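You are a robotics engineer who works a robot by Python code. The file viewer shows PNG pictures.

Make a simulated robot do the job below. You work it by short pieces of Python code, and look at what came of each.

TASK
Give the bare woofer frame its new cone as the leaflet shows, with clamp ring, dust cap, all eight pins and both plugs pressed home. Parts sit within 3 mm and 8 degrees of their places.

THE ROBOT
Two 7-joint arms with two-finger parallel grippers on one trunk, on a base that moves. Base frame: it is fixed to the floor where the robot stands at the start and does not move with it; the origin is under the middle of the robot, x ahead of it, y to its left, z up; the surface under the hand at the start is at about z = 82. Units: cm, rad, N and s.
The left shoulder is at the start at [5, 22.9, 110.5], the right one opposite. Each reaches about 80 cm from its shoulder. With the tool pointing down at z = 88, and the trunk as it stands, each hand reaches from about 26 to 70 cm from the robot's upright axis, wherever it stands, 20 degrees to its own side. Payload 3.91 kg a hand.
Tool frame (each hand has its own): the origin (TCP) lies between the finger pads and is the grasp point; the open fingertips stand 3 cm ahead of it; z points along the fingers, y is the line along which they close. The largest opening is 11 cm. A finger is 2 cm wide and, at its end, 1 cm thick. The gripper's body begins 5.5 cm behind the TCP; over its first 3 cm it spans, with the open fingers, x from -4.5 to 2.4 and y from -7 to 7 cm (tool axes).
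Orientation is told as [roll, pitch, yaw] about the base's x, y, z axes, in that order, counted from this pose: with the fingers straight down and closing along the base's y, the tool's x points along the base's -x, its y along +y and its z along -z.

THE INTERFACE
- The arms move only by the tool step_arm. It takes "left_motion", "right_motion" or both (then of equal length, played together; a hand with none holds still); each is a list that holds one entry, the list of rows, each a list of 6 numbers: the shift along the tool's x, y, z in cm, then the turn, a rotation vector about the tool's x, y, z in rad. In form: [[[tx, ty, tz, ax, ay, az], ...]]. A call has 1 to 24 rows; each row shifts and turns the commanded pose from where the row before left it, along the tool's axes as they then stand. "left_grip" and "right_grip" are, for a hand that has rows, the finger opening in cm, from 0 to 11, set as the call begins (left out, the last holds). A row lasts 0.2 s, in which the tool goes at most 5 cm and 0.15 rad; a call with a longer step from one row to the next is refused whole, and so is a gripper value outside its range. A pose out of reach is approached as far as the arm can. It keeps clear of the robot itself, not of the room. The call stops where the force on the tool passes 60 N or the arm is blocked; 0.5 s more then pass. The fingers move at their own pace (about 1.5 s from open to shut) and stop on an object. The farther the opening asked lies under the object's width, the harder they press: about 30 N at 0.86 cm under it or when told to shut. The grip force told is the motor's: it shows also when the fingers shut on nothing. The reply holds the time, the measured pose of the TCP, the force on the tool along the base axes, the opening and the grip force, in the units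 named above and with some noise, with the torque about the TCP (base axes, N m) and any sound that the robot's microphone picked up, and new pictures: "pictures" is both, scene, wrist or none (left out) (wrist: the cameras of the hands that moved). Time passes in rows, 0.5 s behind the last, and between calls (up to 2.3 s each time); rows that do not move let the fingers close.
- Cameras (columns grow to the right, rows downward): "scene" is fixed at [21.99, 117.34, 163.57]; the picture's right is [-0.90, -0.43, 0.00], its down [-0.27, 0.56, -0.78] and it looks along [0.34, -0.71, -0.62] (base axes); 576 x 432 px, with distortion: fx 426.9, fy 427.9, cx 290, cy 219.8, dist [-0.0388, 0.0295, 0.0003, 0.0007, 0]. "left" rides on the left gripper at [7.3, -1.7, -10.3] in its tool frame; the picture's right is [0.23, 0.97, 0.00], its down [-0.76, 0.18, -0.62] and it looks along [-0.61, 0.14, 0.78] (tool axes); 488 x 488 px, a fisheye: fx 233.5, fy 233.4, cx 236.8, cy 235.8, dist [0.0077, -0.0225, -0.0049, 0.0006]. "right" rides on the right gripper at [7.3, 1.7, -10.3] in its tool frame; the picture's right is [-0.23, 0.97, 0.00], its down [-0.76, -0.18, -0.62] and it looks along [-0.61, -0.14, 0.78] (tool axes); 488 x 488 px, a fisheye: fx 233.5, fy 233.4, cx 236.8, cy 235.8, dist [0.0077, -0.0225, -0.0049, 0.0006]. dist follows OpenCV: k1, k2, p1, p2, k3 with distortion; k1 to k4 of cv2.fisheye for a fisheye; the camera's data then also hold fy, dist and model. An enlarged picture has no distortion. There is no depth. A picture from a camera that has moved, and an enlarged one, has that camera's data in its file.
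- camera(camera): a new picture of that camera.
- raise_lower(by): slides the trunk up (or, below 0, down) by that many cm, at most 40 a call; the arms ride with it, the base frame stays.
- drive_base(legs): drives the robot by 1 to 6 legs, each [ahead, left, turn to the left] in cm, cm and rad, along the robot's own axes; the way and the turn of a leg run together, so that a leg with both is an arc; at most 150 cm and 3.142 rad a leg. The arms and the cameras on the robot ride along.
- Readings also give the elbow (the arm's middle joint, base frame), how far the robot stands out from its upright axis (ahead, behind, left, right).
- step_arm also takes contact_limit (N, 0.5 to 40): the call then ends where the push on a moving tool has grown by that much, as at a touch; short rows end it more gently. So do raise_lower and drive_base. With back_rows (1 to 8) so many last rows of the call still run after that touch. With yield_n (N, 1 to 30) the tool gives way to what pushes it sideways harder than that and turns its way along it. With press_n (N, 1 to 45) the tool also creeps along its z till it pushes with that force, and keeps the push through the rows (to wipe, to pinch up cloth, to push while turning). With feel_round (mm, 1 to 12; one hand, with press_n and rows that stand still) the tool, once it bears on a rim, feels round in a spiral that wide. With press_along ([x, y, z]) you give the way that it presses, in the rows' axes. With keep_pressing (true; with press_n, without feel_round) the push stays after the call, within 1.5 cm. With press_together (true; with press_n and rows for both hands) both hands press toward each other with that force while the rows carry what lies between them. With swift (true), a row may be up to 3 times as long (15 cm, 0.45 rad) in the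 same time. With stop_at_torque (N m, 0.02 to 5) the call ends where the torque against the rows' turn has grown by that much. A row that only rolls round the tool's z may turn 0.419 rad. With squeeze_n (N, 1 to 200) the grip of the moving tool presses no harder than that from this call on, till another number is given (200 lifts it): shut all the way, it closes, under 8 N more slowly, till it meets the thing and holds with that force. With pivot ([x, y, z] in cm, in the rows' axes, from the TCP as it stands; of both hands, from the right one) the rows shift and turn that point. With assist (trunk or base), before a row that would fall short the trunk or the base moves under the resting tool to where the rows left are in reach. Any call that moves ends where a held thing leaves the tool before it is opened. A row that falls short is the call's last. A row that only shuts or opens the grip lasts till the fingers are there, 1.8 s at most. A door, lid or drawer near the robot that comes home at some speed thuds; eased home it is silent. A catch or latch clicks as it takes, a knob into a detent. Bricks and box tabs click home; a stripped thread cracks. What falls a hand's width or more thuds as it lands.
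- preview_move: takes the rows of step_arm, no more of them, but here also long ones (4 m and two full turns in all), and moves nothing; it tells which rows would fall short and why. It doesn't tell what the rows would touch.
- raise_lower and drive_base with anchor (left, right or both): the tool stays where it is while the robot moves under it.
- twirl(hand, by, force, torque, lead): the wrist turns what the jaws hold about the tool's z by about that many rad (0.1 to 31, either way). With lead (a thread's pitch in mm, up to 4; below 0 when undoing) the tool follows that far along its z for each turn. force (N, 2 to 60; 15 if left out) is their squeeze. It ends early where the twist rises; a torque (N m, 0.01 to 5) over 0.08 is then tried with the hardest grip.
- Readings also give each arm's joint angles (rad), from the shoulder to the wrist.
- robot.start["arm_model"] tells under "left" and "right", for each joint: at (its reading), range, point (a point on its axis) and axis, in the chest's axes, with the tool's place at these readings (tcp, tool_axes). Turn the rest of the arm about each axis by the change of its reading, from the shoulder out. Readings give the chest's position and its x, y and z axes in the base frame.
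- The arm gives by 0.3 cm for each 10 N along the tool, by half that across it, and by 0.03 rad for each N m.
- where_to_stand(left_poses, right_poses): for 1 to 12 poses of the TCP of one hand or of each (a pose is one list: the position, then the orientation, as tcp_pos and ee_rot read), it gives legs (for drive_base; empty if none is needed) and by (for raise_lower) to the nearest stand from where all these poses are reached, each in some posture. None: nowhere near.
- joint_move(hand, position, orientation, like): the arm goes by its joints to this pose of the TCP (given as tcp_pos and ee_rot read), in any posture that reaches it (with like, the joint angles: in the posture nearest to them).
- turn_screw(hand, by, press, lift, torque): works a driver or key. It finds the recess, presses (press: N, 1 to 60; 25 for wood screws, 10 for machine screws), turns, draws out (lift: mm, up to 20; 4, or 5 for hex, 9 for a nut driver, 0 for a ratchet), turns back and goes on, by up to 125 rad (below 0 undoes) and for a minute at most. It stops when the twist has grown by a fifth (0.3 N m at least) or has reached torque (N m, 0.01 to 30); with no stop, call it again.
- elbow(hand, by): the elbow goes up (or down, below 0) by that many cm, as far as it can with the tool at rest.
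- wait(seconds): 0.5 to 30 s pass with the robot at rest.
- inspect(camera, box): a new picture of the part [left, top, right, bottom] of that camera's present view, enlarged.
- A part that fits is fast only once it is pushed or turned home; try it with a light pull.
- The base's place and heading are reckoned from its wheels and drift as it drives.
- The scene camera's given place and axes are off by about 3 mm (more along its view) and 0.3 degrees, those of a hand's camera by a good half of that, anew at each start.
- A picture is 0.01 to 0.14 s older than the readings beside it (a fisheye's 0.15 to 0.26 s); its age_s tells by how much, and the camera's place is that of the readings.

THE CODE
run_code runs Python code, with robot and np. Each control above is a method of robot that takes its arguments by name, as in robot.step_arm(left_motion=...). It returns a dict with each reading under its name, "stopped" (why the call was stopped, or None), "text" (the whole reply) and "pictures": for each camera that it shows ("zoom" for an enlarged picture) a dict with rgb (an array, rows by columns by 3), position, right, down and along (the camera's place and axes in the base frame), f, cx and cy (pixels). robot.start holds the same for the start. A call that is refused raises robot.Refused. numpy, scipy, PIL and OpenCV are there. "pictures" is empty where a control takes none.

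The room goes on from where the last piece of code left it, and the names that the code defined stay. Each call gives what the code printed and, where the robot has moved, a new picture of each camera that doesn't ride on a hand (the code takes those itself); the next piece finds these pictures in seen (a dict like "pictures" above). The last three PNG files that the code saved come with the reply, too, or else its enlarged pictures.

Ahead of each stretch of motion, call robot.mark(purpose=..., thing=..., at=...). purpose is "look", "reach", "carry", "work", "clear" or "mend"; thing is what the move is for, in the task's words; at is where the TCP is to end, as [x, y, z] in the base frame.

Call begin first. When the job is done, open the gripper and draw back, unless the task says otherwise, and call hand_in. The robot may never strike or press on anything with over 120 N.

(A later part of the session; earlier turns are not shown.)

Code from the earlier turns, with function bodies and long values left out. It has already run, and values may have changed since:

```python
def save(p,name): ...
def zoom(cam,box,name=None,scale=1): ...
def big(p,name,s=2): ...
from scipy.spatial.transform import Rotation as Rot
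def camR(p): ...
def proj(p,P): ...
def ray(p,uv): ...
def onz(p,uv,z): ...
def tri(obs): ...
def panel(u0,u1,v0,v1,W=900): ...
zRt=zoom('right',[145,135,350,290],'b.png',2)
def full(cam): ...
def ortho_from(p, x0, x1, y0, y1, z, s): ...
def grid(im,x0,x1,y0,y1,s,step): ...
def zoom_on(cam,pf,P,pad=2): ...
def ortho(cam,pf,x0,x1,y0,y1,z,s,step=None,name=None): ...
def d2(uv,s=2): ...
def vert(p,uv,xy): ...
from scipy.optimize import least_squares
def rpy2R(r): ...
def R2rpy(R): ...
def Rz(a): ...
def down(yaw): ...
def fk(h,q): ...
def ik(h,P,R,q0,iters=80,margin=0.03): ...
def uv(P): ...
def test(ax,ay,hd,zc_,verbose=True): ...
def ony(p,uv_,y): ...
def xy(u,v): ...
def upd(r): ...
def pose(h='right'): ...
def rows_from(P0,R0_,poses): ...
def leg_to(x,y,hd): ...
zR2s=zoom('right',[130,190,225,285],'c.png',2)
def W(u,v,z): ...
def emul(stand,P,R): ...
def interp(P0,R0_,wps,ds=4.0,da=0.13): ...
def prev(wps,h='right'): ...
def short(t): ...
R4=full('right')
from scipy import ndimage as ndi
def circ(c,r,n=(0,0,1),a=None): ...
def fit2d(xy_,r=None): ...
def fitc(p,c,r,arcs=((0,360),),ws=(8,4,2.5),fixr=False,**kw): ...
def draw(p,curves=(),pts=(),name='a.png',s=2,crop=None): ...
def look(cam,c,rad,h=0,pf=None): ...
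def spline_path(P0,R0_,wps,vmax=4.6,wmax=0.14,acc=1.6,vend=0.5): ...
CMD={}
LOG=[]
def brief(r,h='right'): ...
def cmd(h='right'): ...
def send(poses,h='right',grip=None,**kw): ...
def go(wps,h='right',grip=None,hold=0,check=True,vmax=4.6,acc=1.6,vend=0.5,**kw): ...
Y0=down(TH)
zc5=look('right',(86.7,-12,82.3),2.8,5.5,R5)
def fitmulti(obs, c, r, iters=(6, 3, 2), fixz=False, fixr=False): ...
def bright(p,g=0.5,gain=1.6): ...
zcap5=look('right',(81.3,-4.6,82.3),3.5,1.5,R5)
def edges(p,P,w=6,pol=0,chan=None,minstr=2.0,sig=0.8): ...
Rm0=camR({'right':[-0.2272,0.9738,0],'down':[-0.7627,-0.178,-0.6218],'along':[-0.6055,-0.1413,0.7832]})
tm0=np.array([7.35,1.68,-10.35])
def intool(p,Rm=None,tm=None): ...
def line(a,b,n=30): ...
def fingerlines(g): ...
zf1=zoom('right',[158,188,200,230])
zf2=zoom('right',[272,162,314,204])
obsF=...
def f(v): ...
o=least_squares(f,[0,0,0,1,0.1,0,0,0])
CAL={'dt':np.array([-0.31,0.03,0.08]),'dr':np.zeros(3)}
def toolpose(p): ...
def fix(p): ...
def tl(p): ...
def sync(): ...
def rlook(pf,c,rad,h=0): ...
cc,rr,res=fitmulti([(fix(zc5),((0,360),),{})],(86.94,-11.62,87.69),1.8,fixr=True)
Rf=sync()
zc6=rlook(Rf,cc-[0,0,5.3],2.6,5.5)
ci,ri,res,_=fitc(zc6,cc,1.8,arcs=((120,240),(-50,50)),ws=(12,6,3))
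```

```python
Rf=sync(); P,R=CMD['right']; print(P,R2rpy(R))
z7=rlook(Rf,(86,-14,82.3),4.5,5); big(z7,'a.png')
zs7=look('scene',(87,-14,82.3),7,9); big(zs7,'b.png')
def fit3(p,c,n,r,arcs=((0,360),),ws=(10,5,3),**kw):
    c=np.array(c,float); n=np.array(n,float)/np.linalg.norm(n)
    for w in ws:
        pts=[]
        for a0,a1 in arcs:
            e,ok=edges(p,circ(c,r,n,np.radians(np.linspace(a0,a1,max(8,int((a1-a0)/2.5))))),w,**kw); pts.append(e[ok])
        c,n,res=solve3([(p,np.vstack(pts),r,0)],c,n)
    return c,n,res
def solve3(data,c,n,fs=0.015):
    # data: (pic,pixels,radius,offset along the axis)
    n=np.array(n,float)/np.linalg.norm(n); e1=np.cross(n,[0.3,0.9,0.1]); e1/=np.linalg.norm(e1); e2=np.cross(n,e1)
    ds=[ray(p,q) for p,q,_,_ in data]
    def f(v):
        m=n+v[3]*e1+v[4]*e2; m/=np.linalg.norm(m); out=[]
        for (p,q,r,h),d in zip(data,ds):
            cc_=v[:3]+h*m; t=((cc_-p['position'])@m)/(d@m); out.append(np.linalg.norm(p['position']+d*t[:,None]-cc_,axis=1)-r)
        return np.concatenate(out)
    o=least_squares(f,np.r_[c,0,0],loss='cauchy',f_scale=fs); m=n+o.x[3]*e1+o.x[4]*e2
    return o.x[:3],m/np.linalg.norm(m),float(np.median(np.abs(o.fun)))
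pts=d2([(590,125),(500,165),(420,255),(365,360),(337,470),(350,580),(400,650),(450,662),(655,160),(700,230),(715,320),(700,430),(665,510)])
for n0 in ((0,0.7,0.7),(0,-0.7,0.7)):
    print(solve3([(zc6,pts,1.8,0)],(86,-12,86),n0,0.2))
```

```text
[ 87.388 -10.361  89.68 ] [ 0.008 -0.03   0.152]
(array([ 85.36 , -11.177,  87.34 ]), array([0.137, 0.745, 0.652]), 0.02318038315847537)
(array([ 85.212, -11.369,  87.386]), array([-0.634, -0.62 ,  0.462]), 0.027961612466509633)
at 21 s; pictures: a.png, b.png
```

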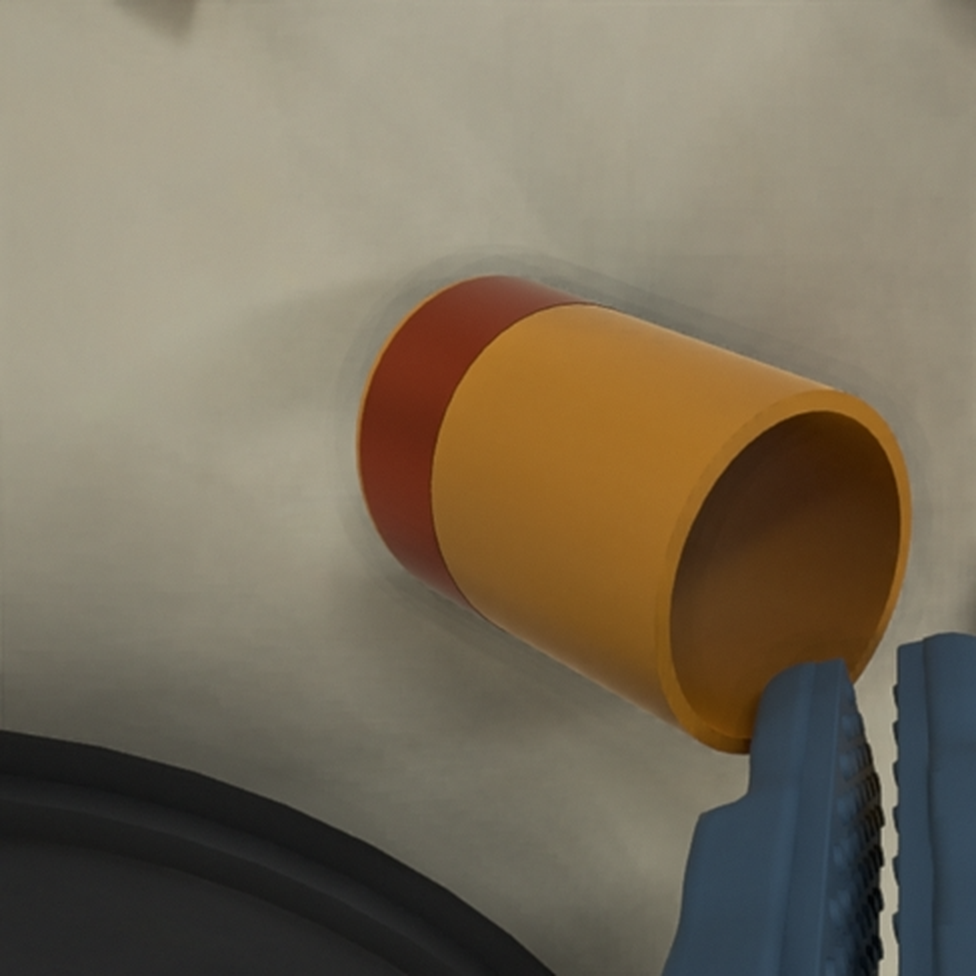

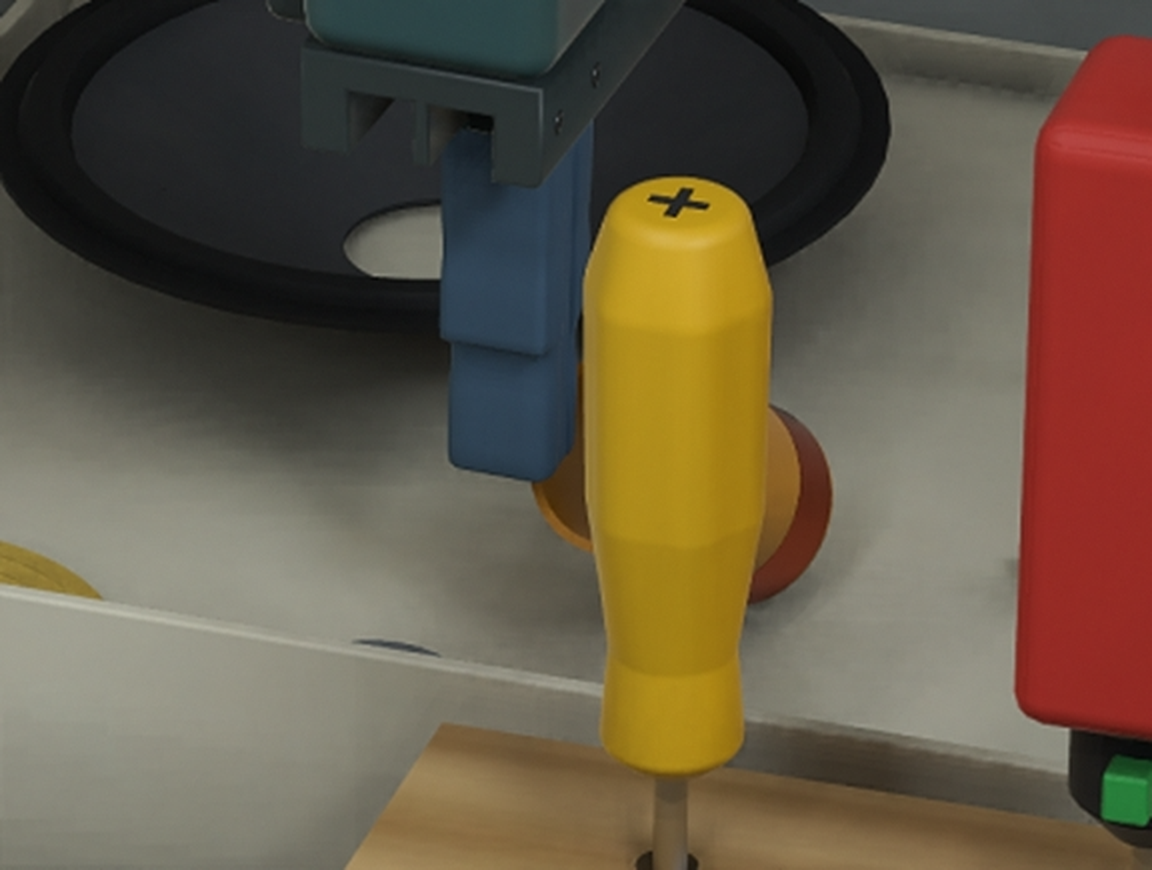

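```python
z8=rlook(Rf,(80.5,-6,82.3),4.5,1.5)
for nm,p in (('R4',fix(R4)),('R5',fix(zcap5)),('now',z8)):
    try:
        c,rr,res,_=fitc(p,(78.9,-7.6,83.2),1.7,ws=(20,10,4) if nm!='R4' else (3,2)); print(nm,c,rr,res)
    except Exception as e: print(nm,e)
draw(z8,[circ(c,rr)],[],'a.png')
P0=np.array([86.746,-12.017,96.029]); R0_=rpy2R([0.005,0.001,0.15])
print(np.array(rows_from(P0,R0_,spline_path(P0,R0_,[((cc[0],cc[1],92),Y0),((cc[0],cc[1],cc[2]+1.0),Y0)],vmax=2.5))))
for r in LOG:
    p,Rc,pts,_=fk('right',r['right_joint angles']); Rch=np.array(r['chest axes']).T; c0=np.array(r['chest position'])
    print(r['right_tcp_pos'],(Rch@p+c0).round(2),'wrist',(Rch@pts[5]+c0).round(2),'chest',c0,r['robot x, y, heading'],r['trunk travel left (down, up)'])
print(LOG[-2]['text'])
```

```text
R4 [78.972 -7.412 83.2  ] 1.9300699434366593 0.05311595063788266
R5 [79.226 -7.24  83.2  ] 1.6549068872012802 0.010444193930181811
now [78.913 -7.204 83.2  ] 1.6589790268987799 0.011848842153502126
[[-0.094  0.138  1.049  0.001 -0.     0.001]
 [-0.131  0.191  2.061  0.003 -0.001  0.001]
 [-0.017  0.023  2.074  0.001 -0.     0.001]
 [ 0.     0.     1.742  0.     0.     0.   ]
 [ 0.     0.     0.415  0.     0.     0.   ]]
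[86.78, -11.99, 96.0] [ 86.7  -12.    96.07] wrist [ 86.73 -12.08 115.07] chest [ 13.22   6.9  123.72] [13.8, 6.98, 1.113] [-45.9, 4.4]
[87.21, -11.27, 90.42] [ 87.15 -11.32  90.47] wrist [ 86.75 -10.54 109.45] chest [ 12.71   7.06 124.47] [13.81, 6.99, 1.113] [-46.5, 3.8]
[87.32, -10.24, 89.54] [ 87.37 -10.31  89.66] wrist [ 86.86 -10.58 108.65] chest [ 13.04   7.07 124.31] [13.8, 6.99, 1.113] [-46.5, 3.8]
time: 17.8
left_tcp_pos: [22.16, 53.34, 117.22]
left_ee_rot: [-0.004, -0.002, 1.114]
left_contact_force: [0.4, -0.4, 0.2]
left_wrist_torque: [-0.06, 0.02, 0.0]
left_finger_gap: 10.99
left_finger_force: 0.1
left_joint angles: [1.782, 0.567, -1.475, 1.679, -1.368, 1.758, -2.004]
left_elbow: [-6.87, 52.03, 130.29]
right_tcp_pos: [87.21, -11.27, 90.42]
right_ee_rot: [-0.044, -0.016, 0.147]
right_contact_force: [1.3, 2.8, 43.0]
right_wrist_torque: [-1.46, -0.08, 0.1]
right_finger_gap: 6.46
right_finger_force: 0.1
right_joint angles: [1.468, 1.765, -2.122, 1.049, 1.904, -1.025, 0.164]
right_elbow: [61.64, -16.21, 123.65]
right joints allow a turn about the tool's z of: [2.793, -3.142]
trunk travel left (down, up): [-46.5, 3.8]
robot x, y, heading: [13.81, 6.99, 1.113]
stands out: [50.1, 29.5, 44.7, 79.4]
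chest position: [12.71, 7.06, 124.47]
chest axes: [[0.4412, 0.8974, 0.0006], [-0.8974, 0.4412, -0.0055], [-0.0052, 0.0019, 1.0]]
stops so far: 1
at 21 s; pictures: a.png
```

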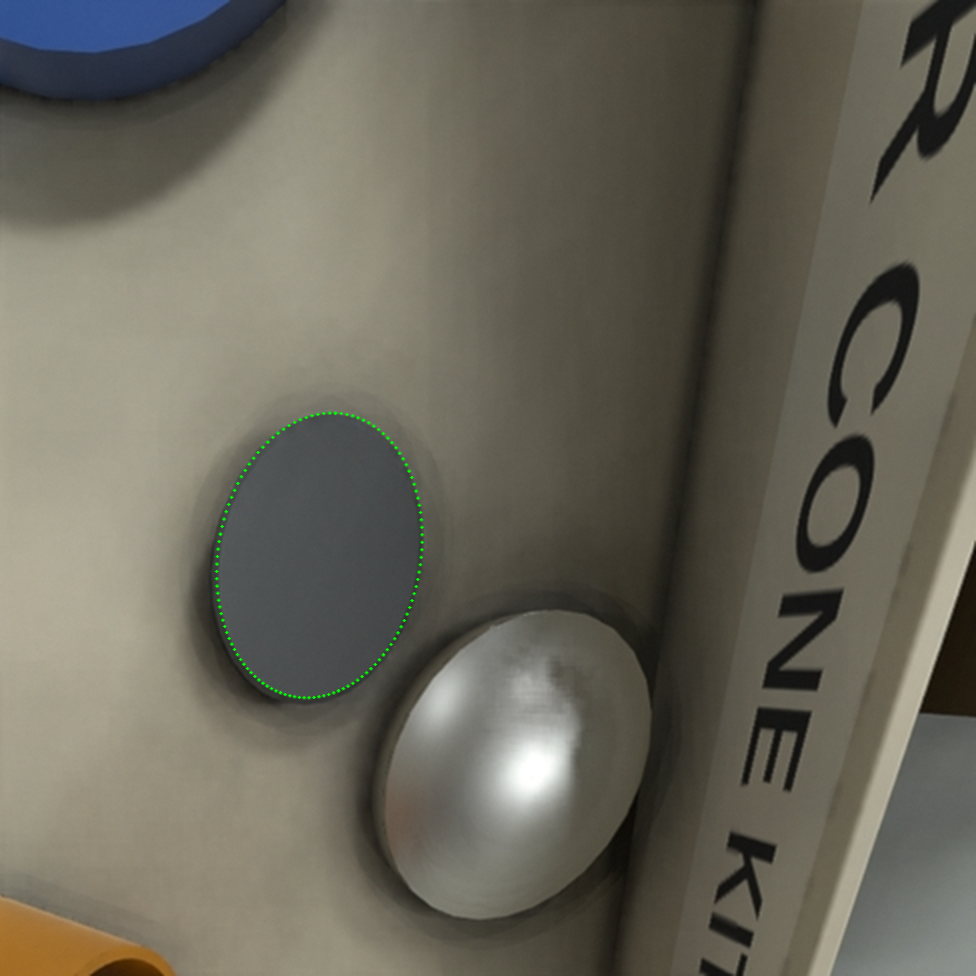

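```python
robot.mark(purpose='mend',thing='voice coil',at=[84.5,-15.7,89.6])
C0=np.array([86.93,-11.62,88.69]); CMD['right']=(C0,Y0); C1=np.array([87.2,-10.75,89.55])
r=send([(C0+(C1-C0)*k/4,Y0) for k in range(1,5)]+[(C1,Y0)]*2)
Rf=fix(full('right')); z7=rlook(Rf,(86,-13,82.3),4,6); big(z7,'a.png'); print(toolpose(Rf)[0])
```

```text
t 22.7 right pos [87.06, -10.24, 89.84] rot [-0.001, -0.008, 0.15] F [2.4, 4.4, 5.9] T [0.05, -0.06, 0.02] gap 0.00 gf 10.9 elbow [61.68, -16.26, 123.75] q [1.475, 1.761, -2.128, 1.058, 1.944, -1.019, 0.152] chest z 124.3
   left_mean force: [0.03, -0.23, 0.22]
   right_mean force: [2.65, 4.34, 6.24]
   right joints allow a turn about the tool's z of: [2.793, -3.142]
   off cmd [-0.14  0.51  0.29] [ 0.    -0.008  0.002]
[ 87.257 -10.168  89.835]
at 23 s; pictures: scene, a.png
```

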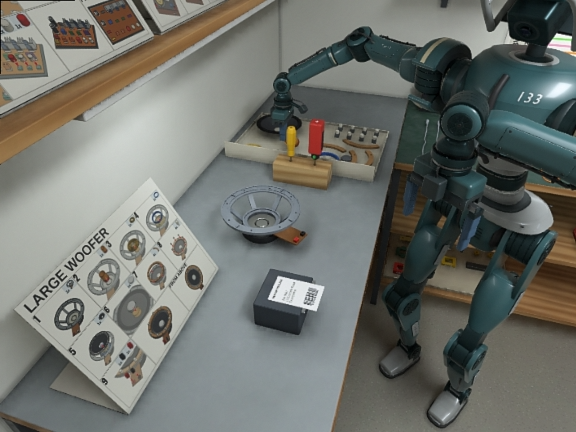

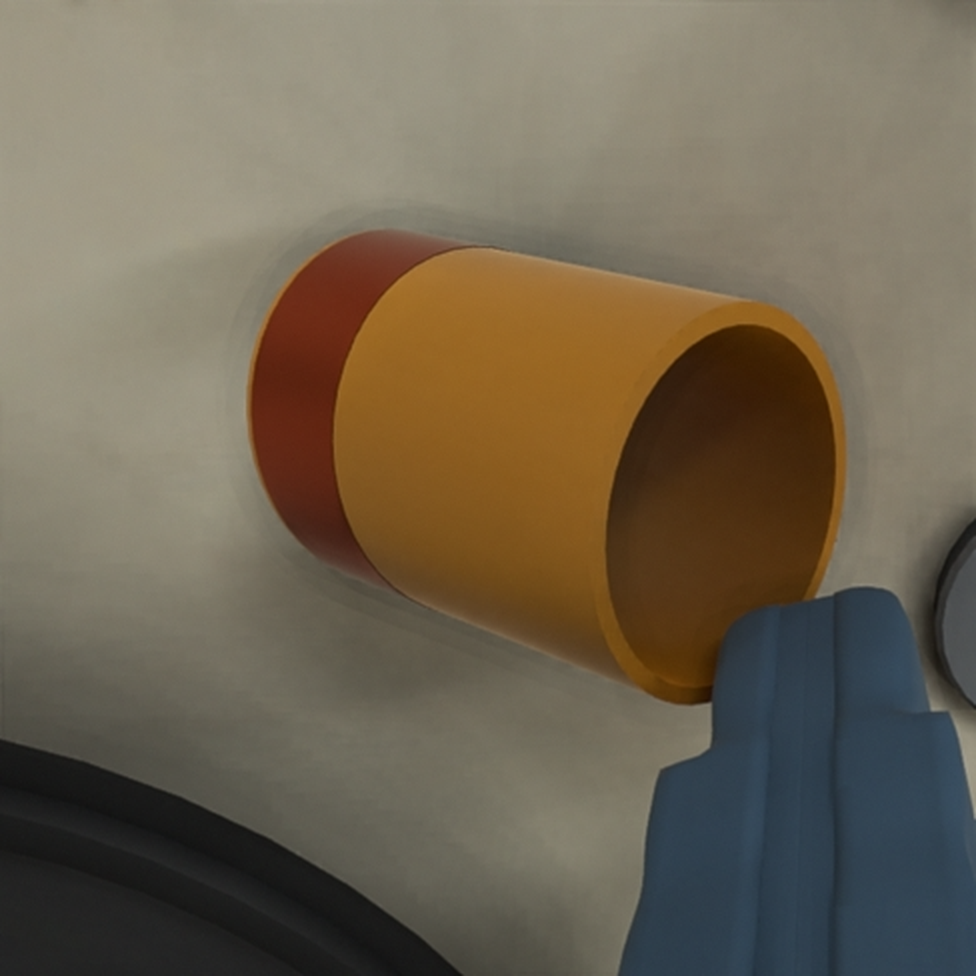

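```python
Rf=fix(full('right')); print(toolpose(Rf)[0],R2rpy(toolpose(Rf)[1]),Rf['age_s'])
z7=rlook(Rf,(86,-13,82.3),4,6)
pts=d2([(750,325),(690,355),(640,420),(612,500),(607,570),(630,645),(680,686),(800,352),(828,410),(835,480),(825,550)])
c7,n7,res=solve3([(z7,pts,1.8,0)],(85.4,-11,87),(0.1,0.75,0.65),0.2); print(c7,n7,res)
c7,n7,res=fit3(z7,c7,n7,1.8,arcs=((30,330),),ws=(6,3)); print(c7,n7,res,np.degrees(np.arccos(n7[2])))
P,R=toolpose(Rf)
tip=np.vstack([line(P+R@[a,b,3],P+R@[c_,d_,3],12) for a,b,c_,d_ in ((1,-1,1,1),(1,1,-1,1),(-1,1,-1,-1),(-1,-1,1,-1))])
draw(z7,[circ(c7,1.8,n7),circ(c7-5.25*n7,2.0,n7),tip],[],'a.png')
b=c7-5.25*n7; print('bottom',b,'lowest',b[2]-2*np.hypot(*n7[:2]))
zs7=look('scene',(87,-14,82.3),6,7); big(zs7,'b.png')
print([ (r['time']) for r in LOG])
```

```text
[ 87.257 -10.168  89.835] [-0.001 -0.009  0.148] 0.228
[ 85.16  -10.978  87.215] [0.061 0.804 0.591] 0.017540524695850657
[ 85.096 -10.981  87.293] [0.064 0.804 0.591] 0.0013893384935781405 53.765237669943616
bottom [ 84.761 -15.203  84.19 ] lowest 82.57696825065678
[16.5, 17.8, 21.4, 22.7]
at 23 s; pictures: a.png, b.png
```

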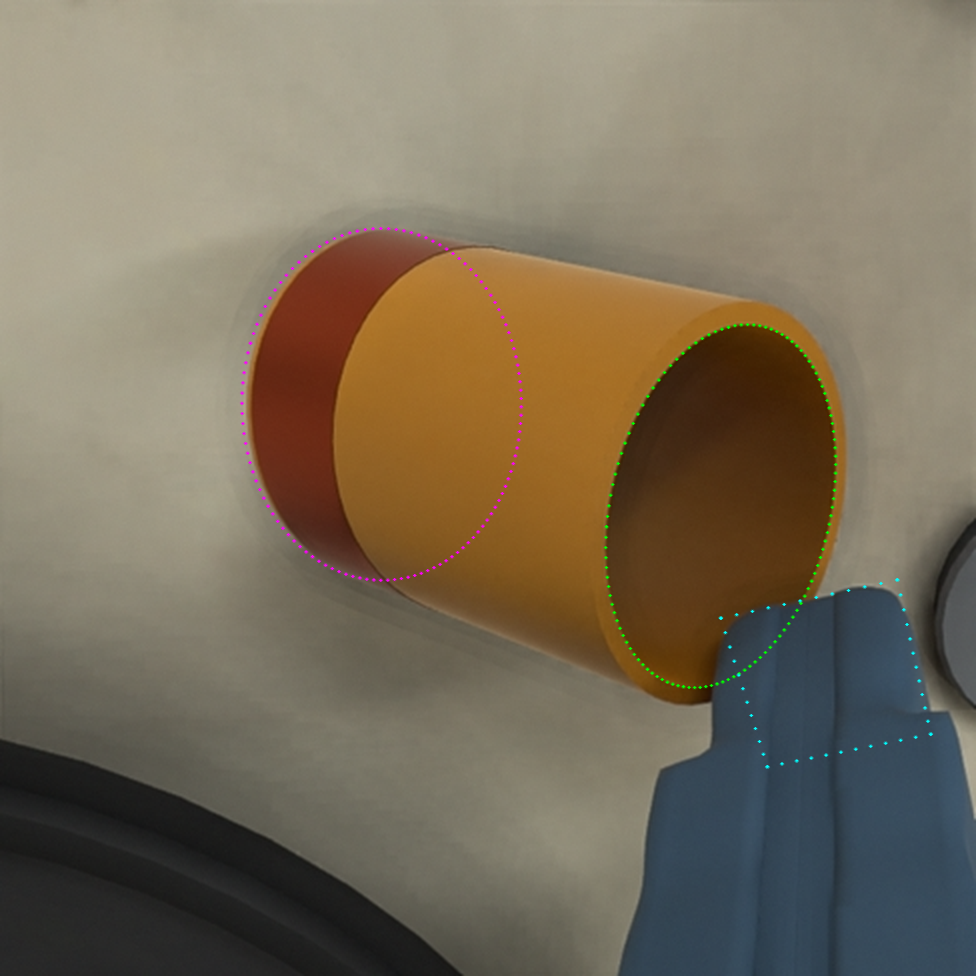

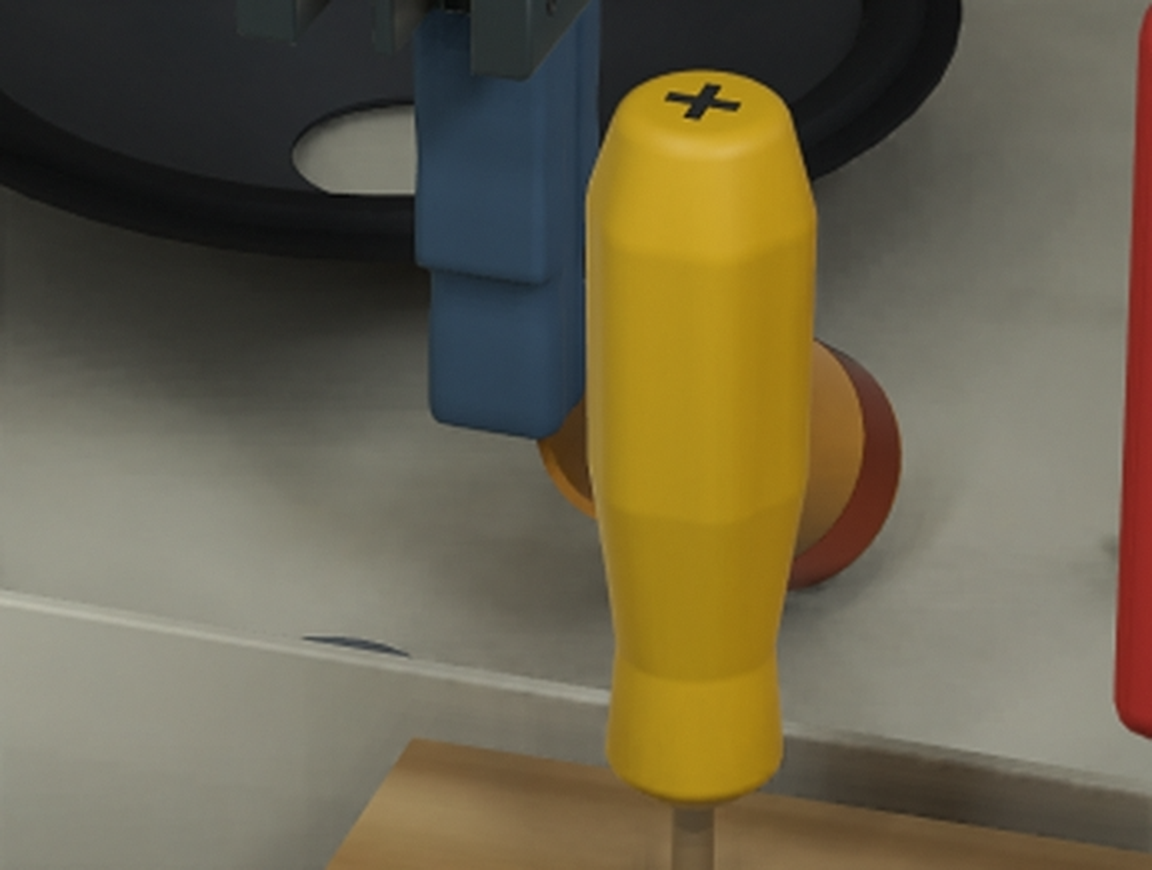

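```python
r=send([(np.array(p),Y0) for p in [(87.15,-10.5,89.75),(86.9,-10.35,89.85),(86.4,-10.4,89.85),(85.9,-10.55,89.8),(85.4,-10.75,89.7),(85.15,-10.9,89.6),(85.15,-10.9,89.6),(85.15,-10.9,89.6)]])
Rf=fix(full('right')); z7=rlook(Rf,(85,-13,82.3),4,6); big(z7,'a.png'); print(toolpose(Rf)[0])
```

```text
t 24.4 right pos [85.26, -10.22, 90.09] rot [0.003, -0.006, 0.149] F [1.7, 7.2, 10.9] T [0.1, -0.08, 0.0] gap 0.00 gf 11.3 elbow [60.27, -17.99, 124.36] q [1.447, 1.84, -2.063, 1.19, 1.864, -1.016, 0.223] chest z 124.4
   left_mean force: [0.1, -0.21, -0.37]
   right_mean force: [1.87, 7.45, 11.07]
   right joints allow a turn about the tool's z of: [2.793, -3.142]
   off cmd [0.11 0.68 0.49] [ 0.004 -0.005  0.001]
[ 85.3   -10.3    90.153]
at 24 s; pictures: scene, a.png
```

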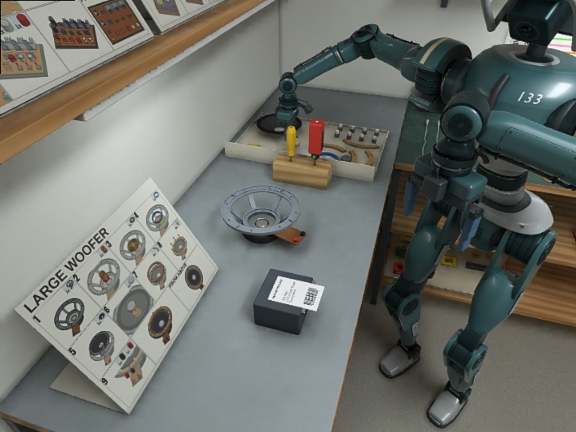

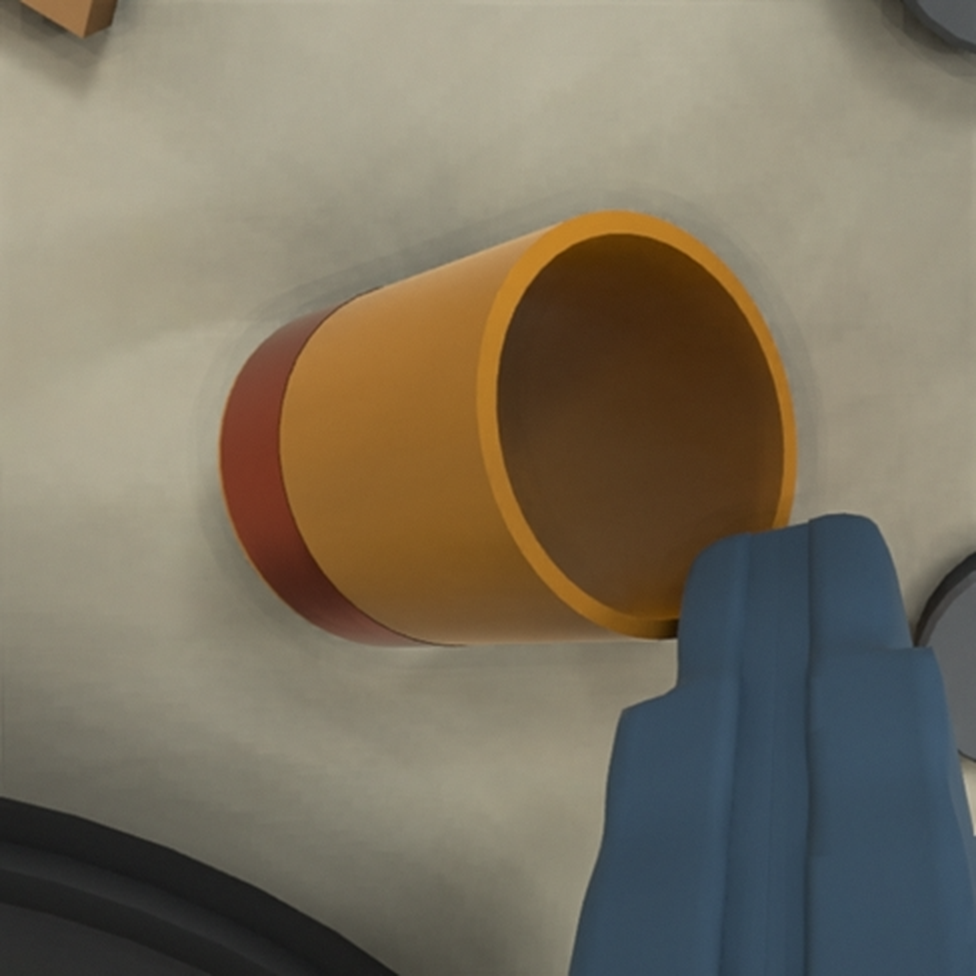

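```python
pts=d2([(620,235),(550,262),(510,320),(497,400),(508,490),(545,565),(600,608),(700,265),(755,335),(780,410),(781,490)])
c7,n7,res=solve3([(z7,pts,1.8,0)],(83.5,-11.5,87.5),(-0.2,0.6,0.75),0.2)
c7,n7,res=fit3(z7,c7,n7,1.8,arcs=((30,300),),ws=(6,3)); print(c7,n7,res,np.degrees(np.arccos(n7[2])))
P,R=toolpose(Rf)
tip=np.vstack([line(P+R@[a,b,3],P+R@[c_,d_,3],12) for a,b,c_,d_ in ((1,-1,1,1),(1,1,-1,1),(-1,1,-1,-1),(-1,-1,1,-1))])
draw(z7,[circ(c7,1.8,n7),circ(c7-5.25*n7,2.0,n7),tip],[],'a.png')
b=c7-5.25*n7; dn=-(np.array([0,0,1])-n7*n7[2]); dn/=np.linalg.norm(dn); print('bottom',b,'floor contact',b+2*dn)
F=np.array([1.87,7.45,11.07]); print(F/np.linalg.norm(F))
```

```text
[ 83.199 -11.568  87.232] [-0.301  0.748  0.591] 0.0010445612692542294 53.75625513798792
bottom [ 84.778 -15.496  84.128] floor contact [ 84.337 -14.399  82.515]
[0.139 0.553 0.822]
at 24 s; pictures: a.png
```

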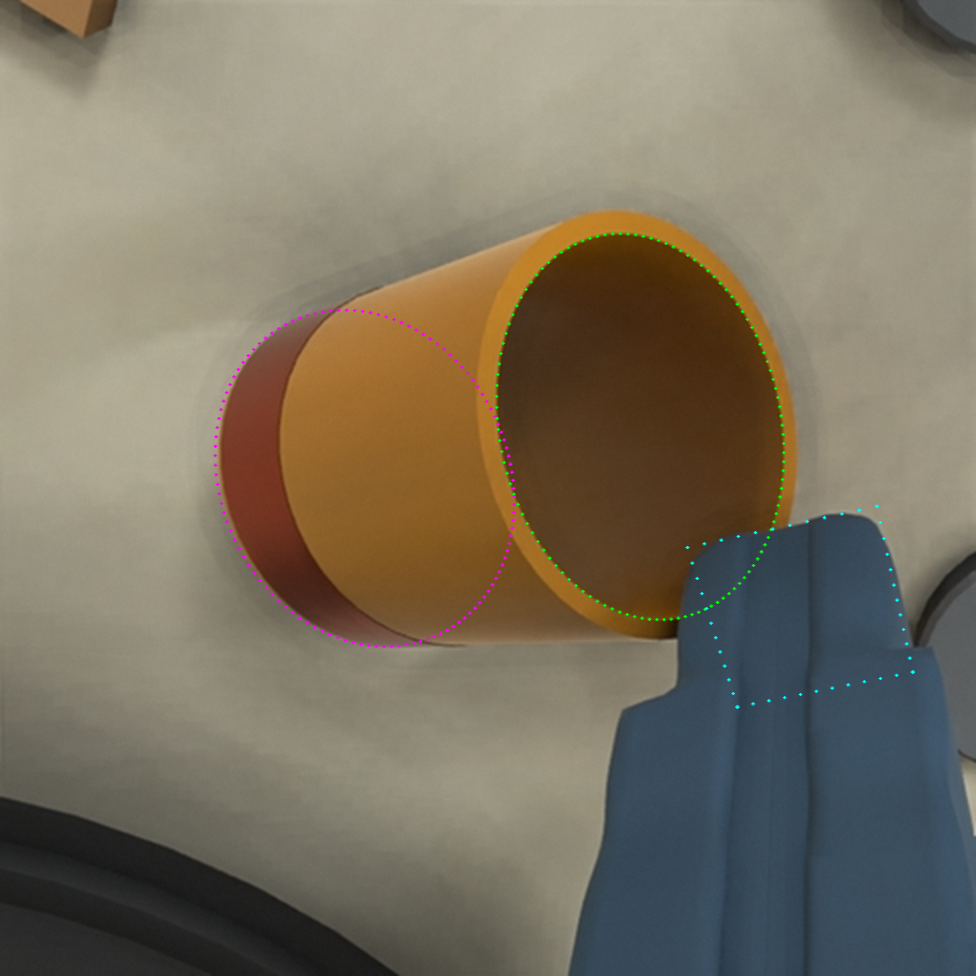

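```python
def simroll(c,n,A,step=0.05,total=6.0,h=5.2,r=2.0,dirs=None):
    c=c.copy(); n=n.copy(); A=A.copy(); out=[]
    for i in range(int(total/step)):
        dn=-(np.array([0,0,1])-n*n[2]); dn/=np.linalg.norm(dn); B=c-h*n+r*dn; s=A-B; L=np.linalg.norm(s); s/=L
        k=np.cross(n,[0,0,1]); w=k-s*(k@s); w/=np.linalg.norm(w)
        Q=Rot.from_rotvec(w*step/L).as_matrix(); c=B+Q@(c-B); A=B+Q@(A-B); n=Q@n
        out.append((A.copy(),np.degrees(np.arccos(n[2])),B.copy(),s.copy(),c.copy()))
        if out[-1][1]<3: break
    return out
A0=np.array([85.06,-11.05,87.35]); o=simroll(c7,n7,A0)
for e in o[9::10]: print((e[0]-A0).round(2),'tilt %.1f'%e[1],'B',e[2].round(2),'s',e[3].round(2),'top',e[4].round(2))
```

```text
[ 0.16 -0.41  0.23] tilt 49.2 B [ 84.29 -14.37  82.54] s [0.15 0.5  0.85] top [ 83.35 -11.92  87.46]
[ 0.32 -0.84  0.43] tilt 44.6 B [ 84.27 -14.38  82.54] s [0.19 0.43 0.88] top [ 83.5  -12.3   87.65]
[ 0.48 -1.29  0.58] tilt 40.0 B [ 84.24 -14.39  82.54] s [0.22 0.35 0.91] top [ 83.64 -12.69  87.81]
[ 0.64 -1.75  0.7 ] tilt 35.4 B [ 84.22 -14.4   82.54] s [0.25 0.28 0.93] top [ 83.79 -13.09  87.94]
[ 0.79 -2.22  0.77] tilt 30.8 B [ 84.21 -14.4   82.54] s [0.27 0.2  0.94] top [ 83.93 -13.5   88.03]
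[ 0.93 -2.7   0.8 ] tilt 26.2 B [ 84.2  -14.41  82.54] s [0.3  0.12 0.95] top [ 84.06 -13.92  88.09]
[ 1.06 -3.18  0.8 ] tilt 21.6 B [ 84.2  -14.41  82.54] s [0.32 0.04 0.95] top [ 84.19 -14.35  88.12]
[ 1.17 -3.67  0.75] tilt 17.1 B [ 84.21 -14.4   82.54] s [ 0.34 -0.05  0.94] top [ 84.3  -14.78  88.1 ]
[ 1.26 -4.15  0.67] tilt 12.5 B [ 84.25 -14.4   82.54] s [ 0.35 -0.13  0.93] top [ 84.39 -15.21  88.05]
[ 1.33 -4.63  0.55] tilt 7.9 B [ 84.32 -14.39  82.54] s [ 0.35 -0.21  0.91] top [ 84.46 -15.65  87.97]
[ 1.36 -5.11  0.4 ] tilt 3.3 B [ 84.49 -14.38  82.54] s [ 0.33 -0.3   0.9 ] top [ 84.49 -16.08  87.85]
at 24 s; pictures: none, as the robot has not moved
```

```python
Pa=np.array([85.28,-10.26,90.12]); comp=np.array([0.08,0.085,0.045])
poses=[(Pa+(e[0]-A0)-8*comp*e[3],Y0) for e in o[3:70:5]]
r=send(poses+[poses[-1]]*2)
Rf=fix(full('right')); z7=rlook(Rf,(84.5,-14.5,82.3),4,6); big(z7,'a.png'); print(toolpose(Rf)[0])
```

```text
t 27.7 right pos [86.02, -13.23, 90.99] rot [-0.01, -0.005, 0.147] F [3.4, -0.2, 11.3] T [-0.09, -0.1, 0.02] gap 0.00 gf 11.3 elbow [60.5, -18.34, 124.14] q [1.452, 1.852, -2.063, 1.105, 1.895, -1.049, 0.129] chest z 124.4
   left_mean force: [-0.38, -0.59, 0.02]
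   right_mean force: [3.14, 0.5, 10.26]
   right joints allow a turn about the tool's z of: [2.967, -3.142]
   off cmd [-0.1   0.2   0.41] [-0.009 -0.006 -0.001]
[ 86.186 -13.198  91.022]
at 28 s; pictures: scene, a.png
```

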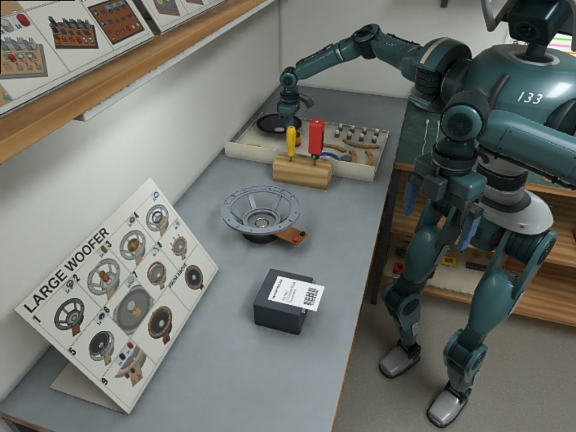

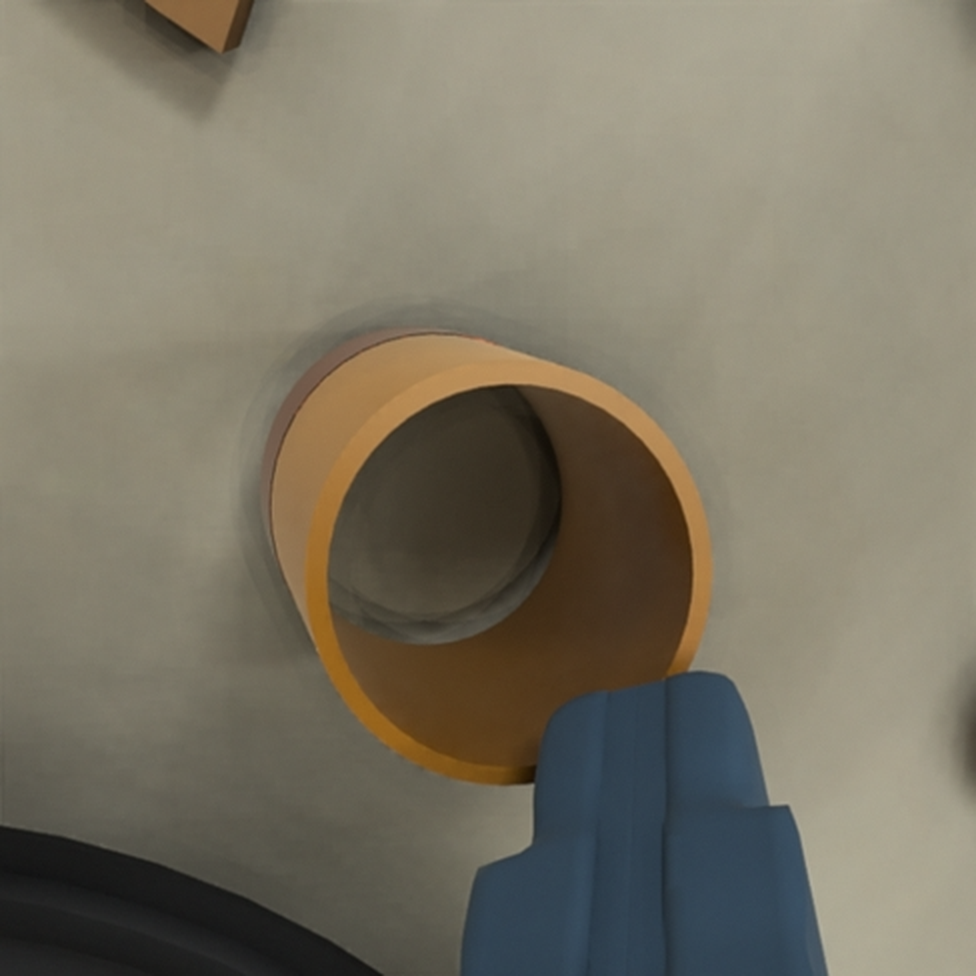

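```python
pts=d2([(510,385),(430,403),(360,470),(330,560),(332,640),(375,720),(450,760),(600,405),(665,470),(692,560),(682,640)])
c8,n8,res=solve3([(z7,pts,1.8,0)],(84.2,-14.3,88.1),(-0.14,0.34,0.93),0.2)
c8,n8,res=fit3(z7,c8,n8,1.8,arcs=((80,340),),ws=(6,3)); print(c8,n8,res,np.degrees(np.arccos(n8[2])))
Pa=np.array([86.1,-13.22,91.0]); A1=Pa+np.array([-0.15,-0.85,-2.95])
o=simroll(c8,n8,A1)
for e in o[4::8]: print((e[0]-A1).round(2),'tilt %.1f'%e[1],e[3].round(2),e[4].round(2))
if n8[2]>0.88:
    poses=[(Pa+(e[0]-A1)-5*comp*e[3],Y0) for e in o[4::5]]
    r=send(poses+[poses[-1]])
    Rf=fix(full('right')); z7=rlook(Rf,(84.5,-15.5,82.3),4,6); big(z7,'a.png'); print(toolpose(Rf)[0])
```

```text
[ 84.058 -14.421  88.14 ] [-0.133  0.339  0.931] 0.0011043597265030236 21.38626712114082
[ 0.09 -0.23 -0.02] tilt 19.1 [0.34 0.03 0.94] [ 84.14 -14.63  88.14]
[ 0.22 -0.61 -0.07] tilt 15.3 [ 0.36 -0.03  0.93] [ 84.27 -14.97  88.11]
[ 0.34 -0.98 -0.15] tilt 11.6 [ 0.37 -0.1   0.92] [ 84.39 -15.31  88.06]
[ 0.44 -1.36 -0.25] tilt 7.8 [ 0.38 -0.17  0.91] [ 84.49 -15.65  87.99]
[ 0.51 -1.73 -0.37] tilt 4.1 [ 0.37 -0.24  0.9 ] [ 84.56 -16.    87.9 ]
t 29.6 right pos [86.56, -14.88, 90.73] rot [-0.011, -0.005, 0.147] F [5.4, -1.5, 8.6] T [-0.08, -0.14, 0.05] gap 0.00 gf 11.7 elbow [60.27, -18.17, 123.97] q [1.464, 1.843, -2.105, 1.045, 1.939, -1.04, 0.065] chest z 124.4
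   right joints allow a turn about the tool's z of: [2.967, -2.967]
   off cmd [0.08 0.1  0.34] [-0.01  -0.007 -0.001]
[ 86.653 -14.77   90.815]
at 30 s; pictures: scene, a.png
```

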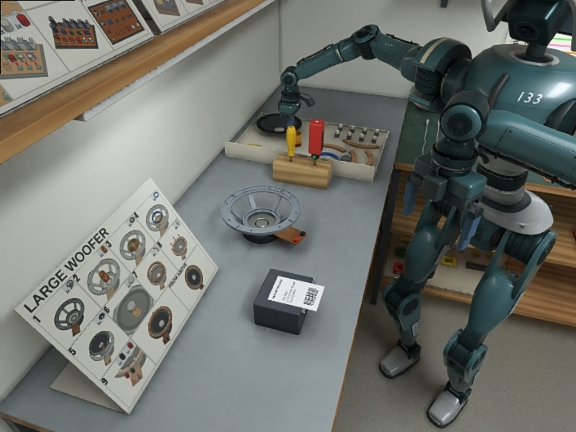

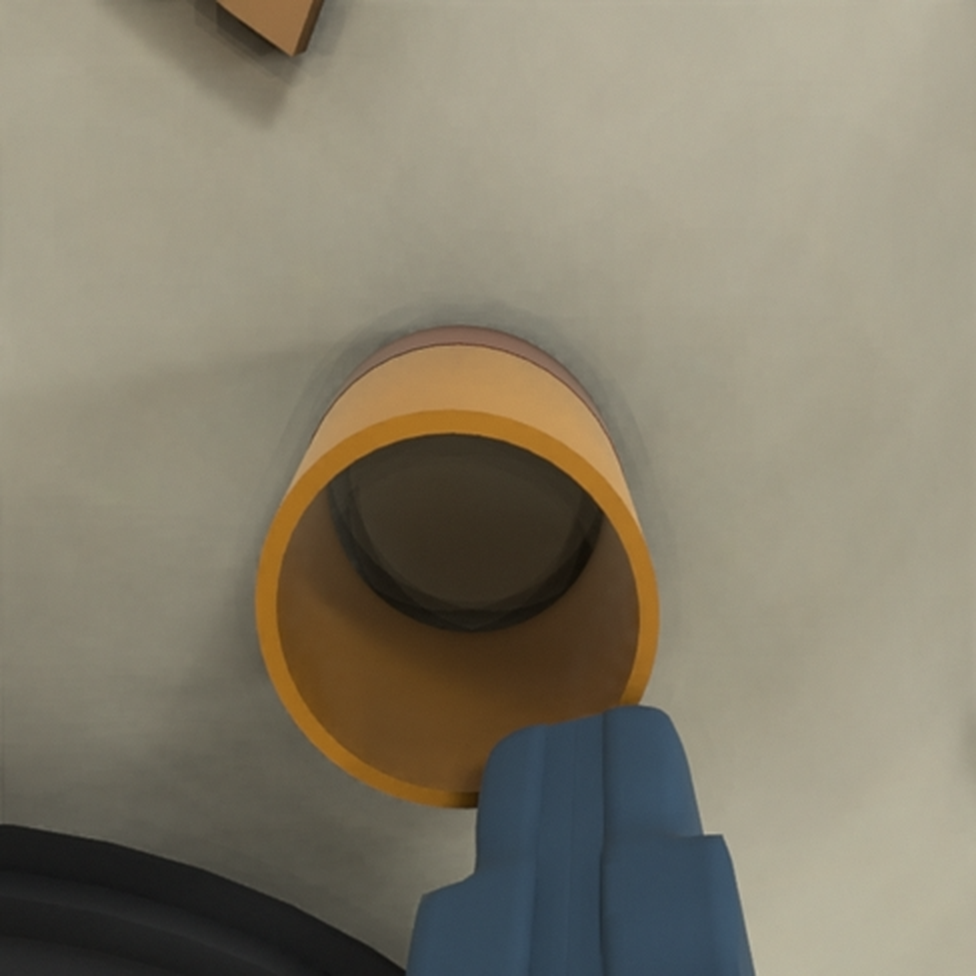

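```python
P=CMD['right'][0]
r=send([(P+[0.05,0,0.25],Y0),(P+[0.08,0,0.55],Y0),(P+[0.05,0,1.0],Y0),(P+[0,0,1.6],Y0)])
robot.mark(purpose='reach',thing='voice coil',at=[84.7,-16.3,88.7])
r=go([((84.75,-16.3,92.2),Y0)],grip=8.0,hold=4,vmax=0.8)
Rf=sync(); z9=rlook(Rf,(84.7,-16.3,82.4),2.8,5.4)
c9,n9,res=fit3(z9,(84.7,-16.3,87.7),(0,0,1),1.8,ws=(25,12,6,3),pol=0); print(c9,n9,res,CMD['right'][0])
draw(z9,[circ(c9,1.8,n9),circ(c9-5.2*n9,2.0,n9)],[],'a.png'); big(Rf,'b.png',1.5)
```

```text
t 30.9 right pos [86.12, -14.92, 92.04] rot [-0.004, 0.001, 0.146] F [0.2, 0.4, 0.3] T [-0.04, -0.01, -0.03] gap 0.00 gf 11.2 elbow [59.41, -18.85, 123.93] q [1.494, 1.881, -2.051, 1.077, 1.869, -1.105, 0.087] chest z 124.3
   right joints allow a turn about the tool's z of: [2.967, -2.967]
   off cmd [-0.36  0.06  0.05] [-0.004  0.    -0.002]
t 32.5 right pos [84.53, -16.13, 92.31] rot [-0.006, -0.001, 0.146] F [0.0, 0.0, 0.0] T [0.0, 0.0, 0.01] gap 7.92 gf 0.0 elbow [58.07, -20.63, 124.47] q [1.466, 1.955, -2.016, 1.162, 1.836, -1.096, 0.103] chest z 124.3
   left_mean force: [0.3, 0.18, -0.12]
   right_mean force: [-0.54, -0.07, 0.15]
   right joints allow a turn about the tool's z of: [2.967, -2.967]
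   off cmd [-0.22  0.17  0.11] [-0.006 -0.002 -0.002]
[ 84.533 -16.376  88.368] [0.016 0.092 0.996] 0.006386425758459824 [ 84.689 -16.225  92.32 ]
at 33 s; pictures: scene, a.png, b.png
```

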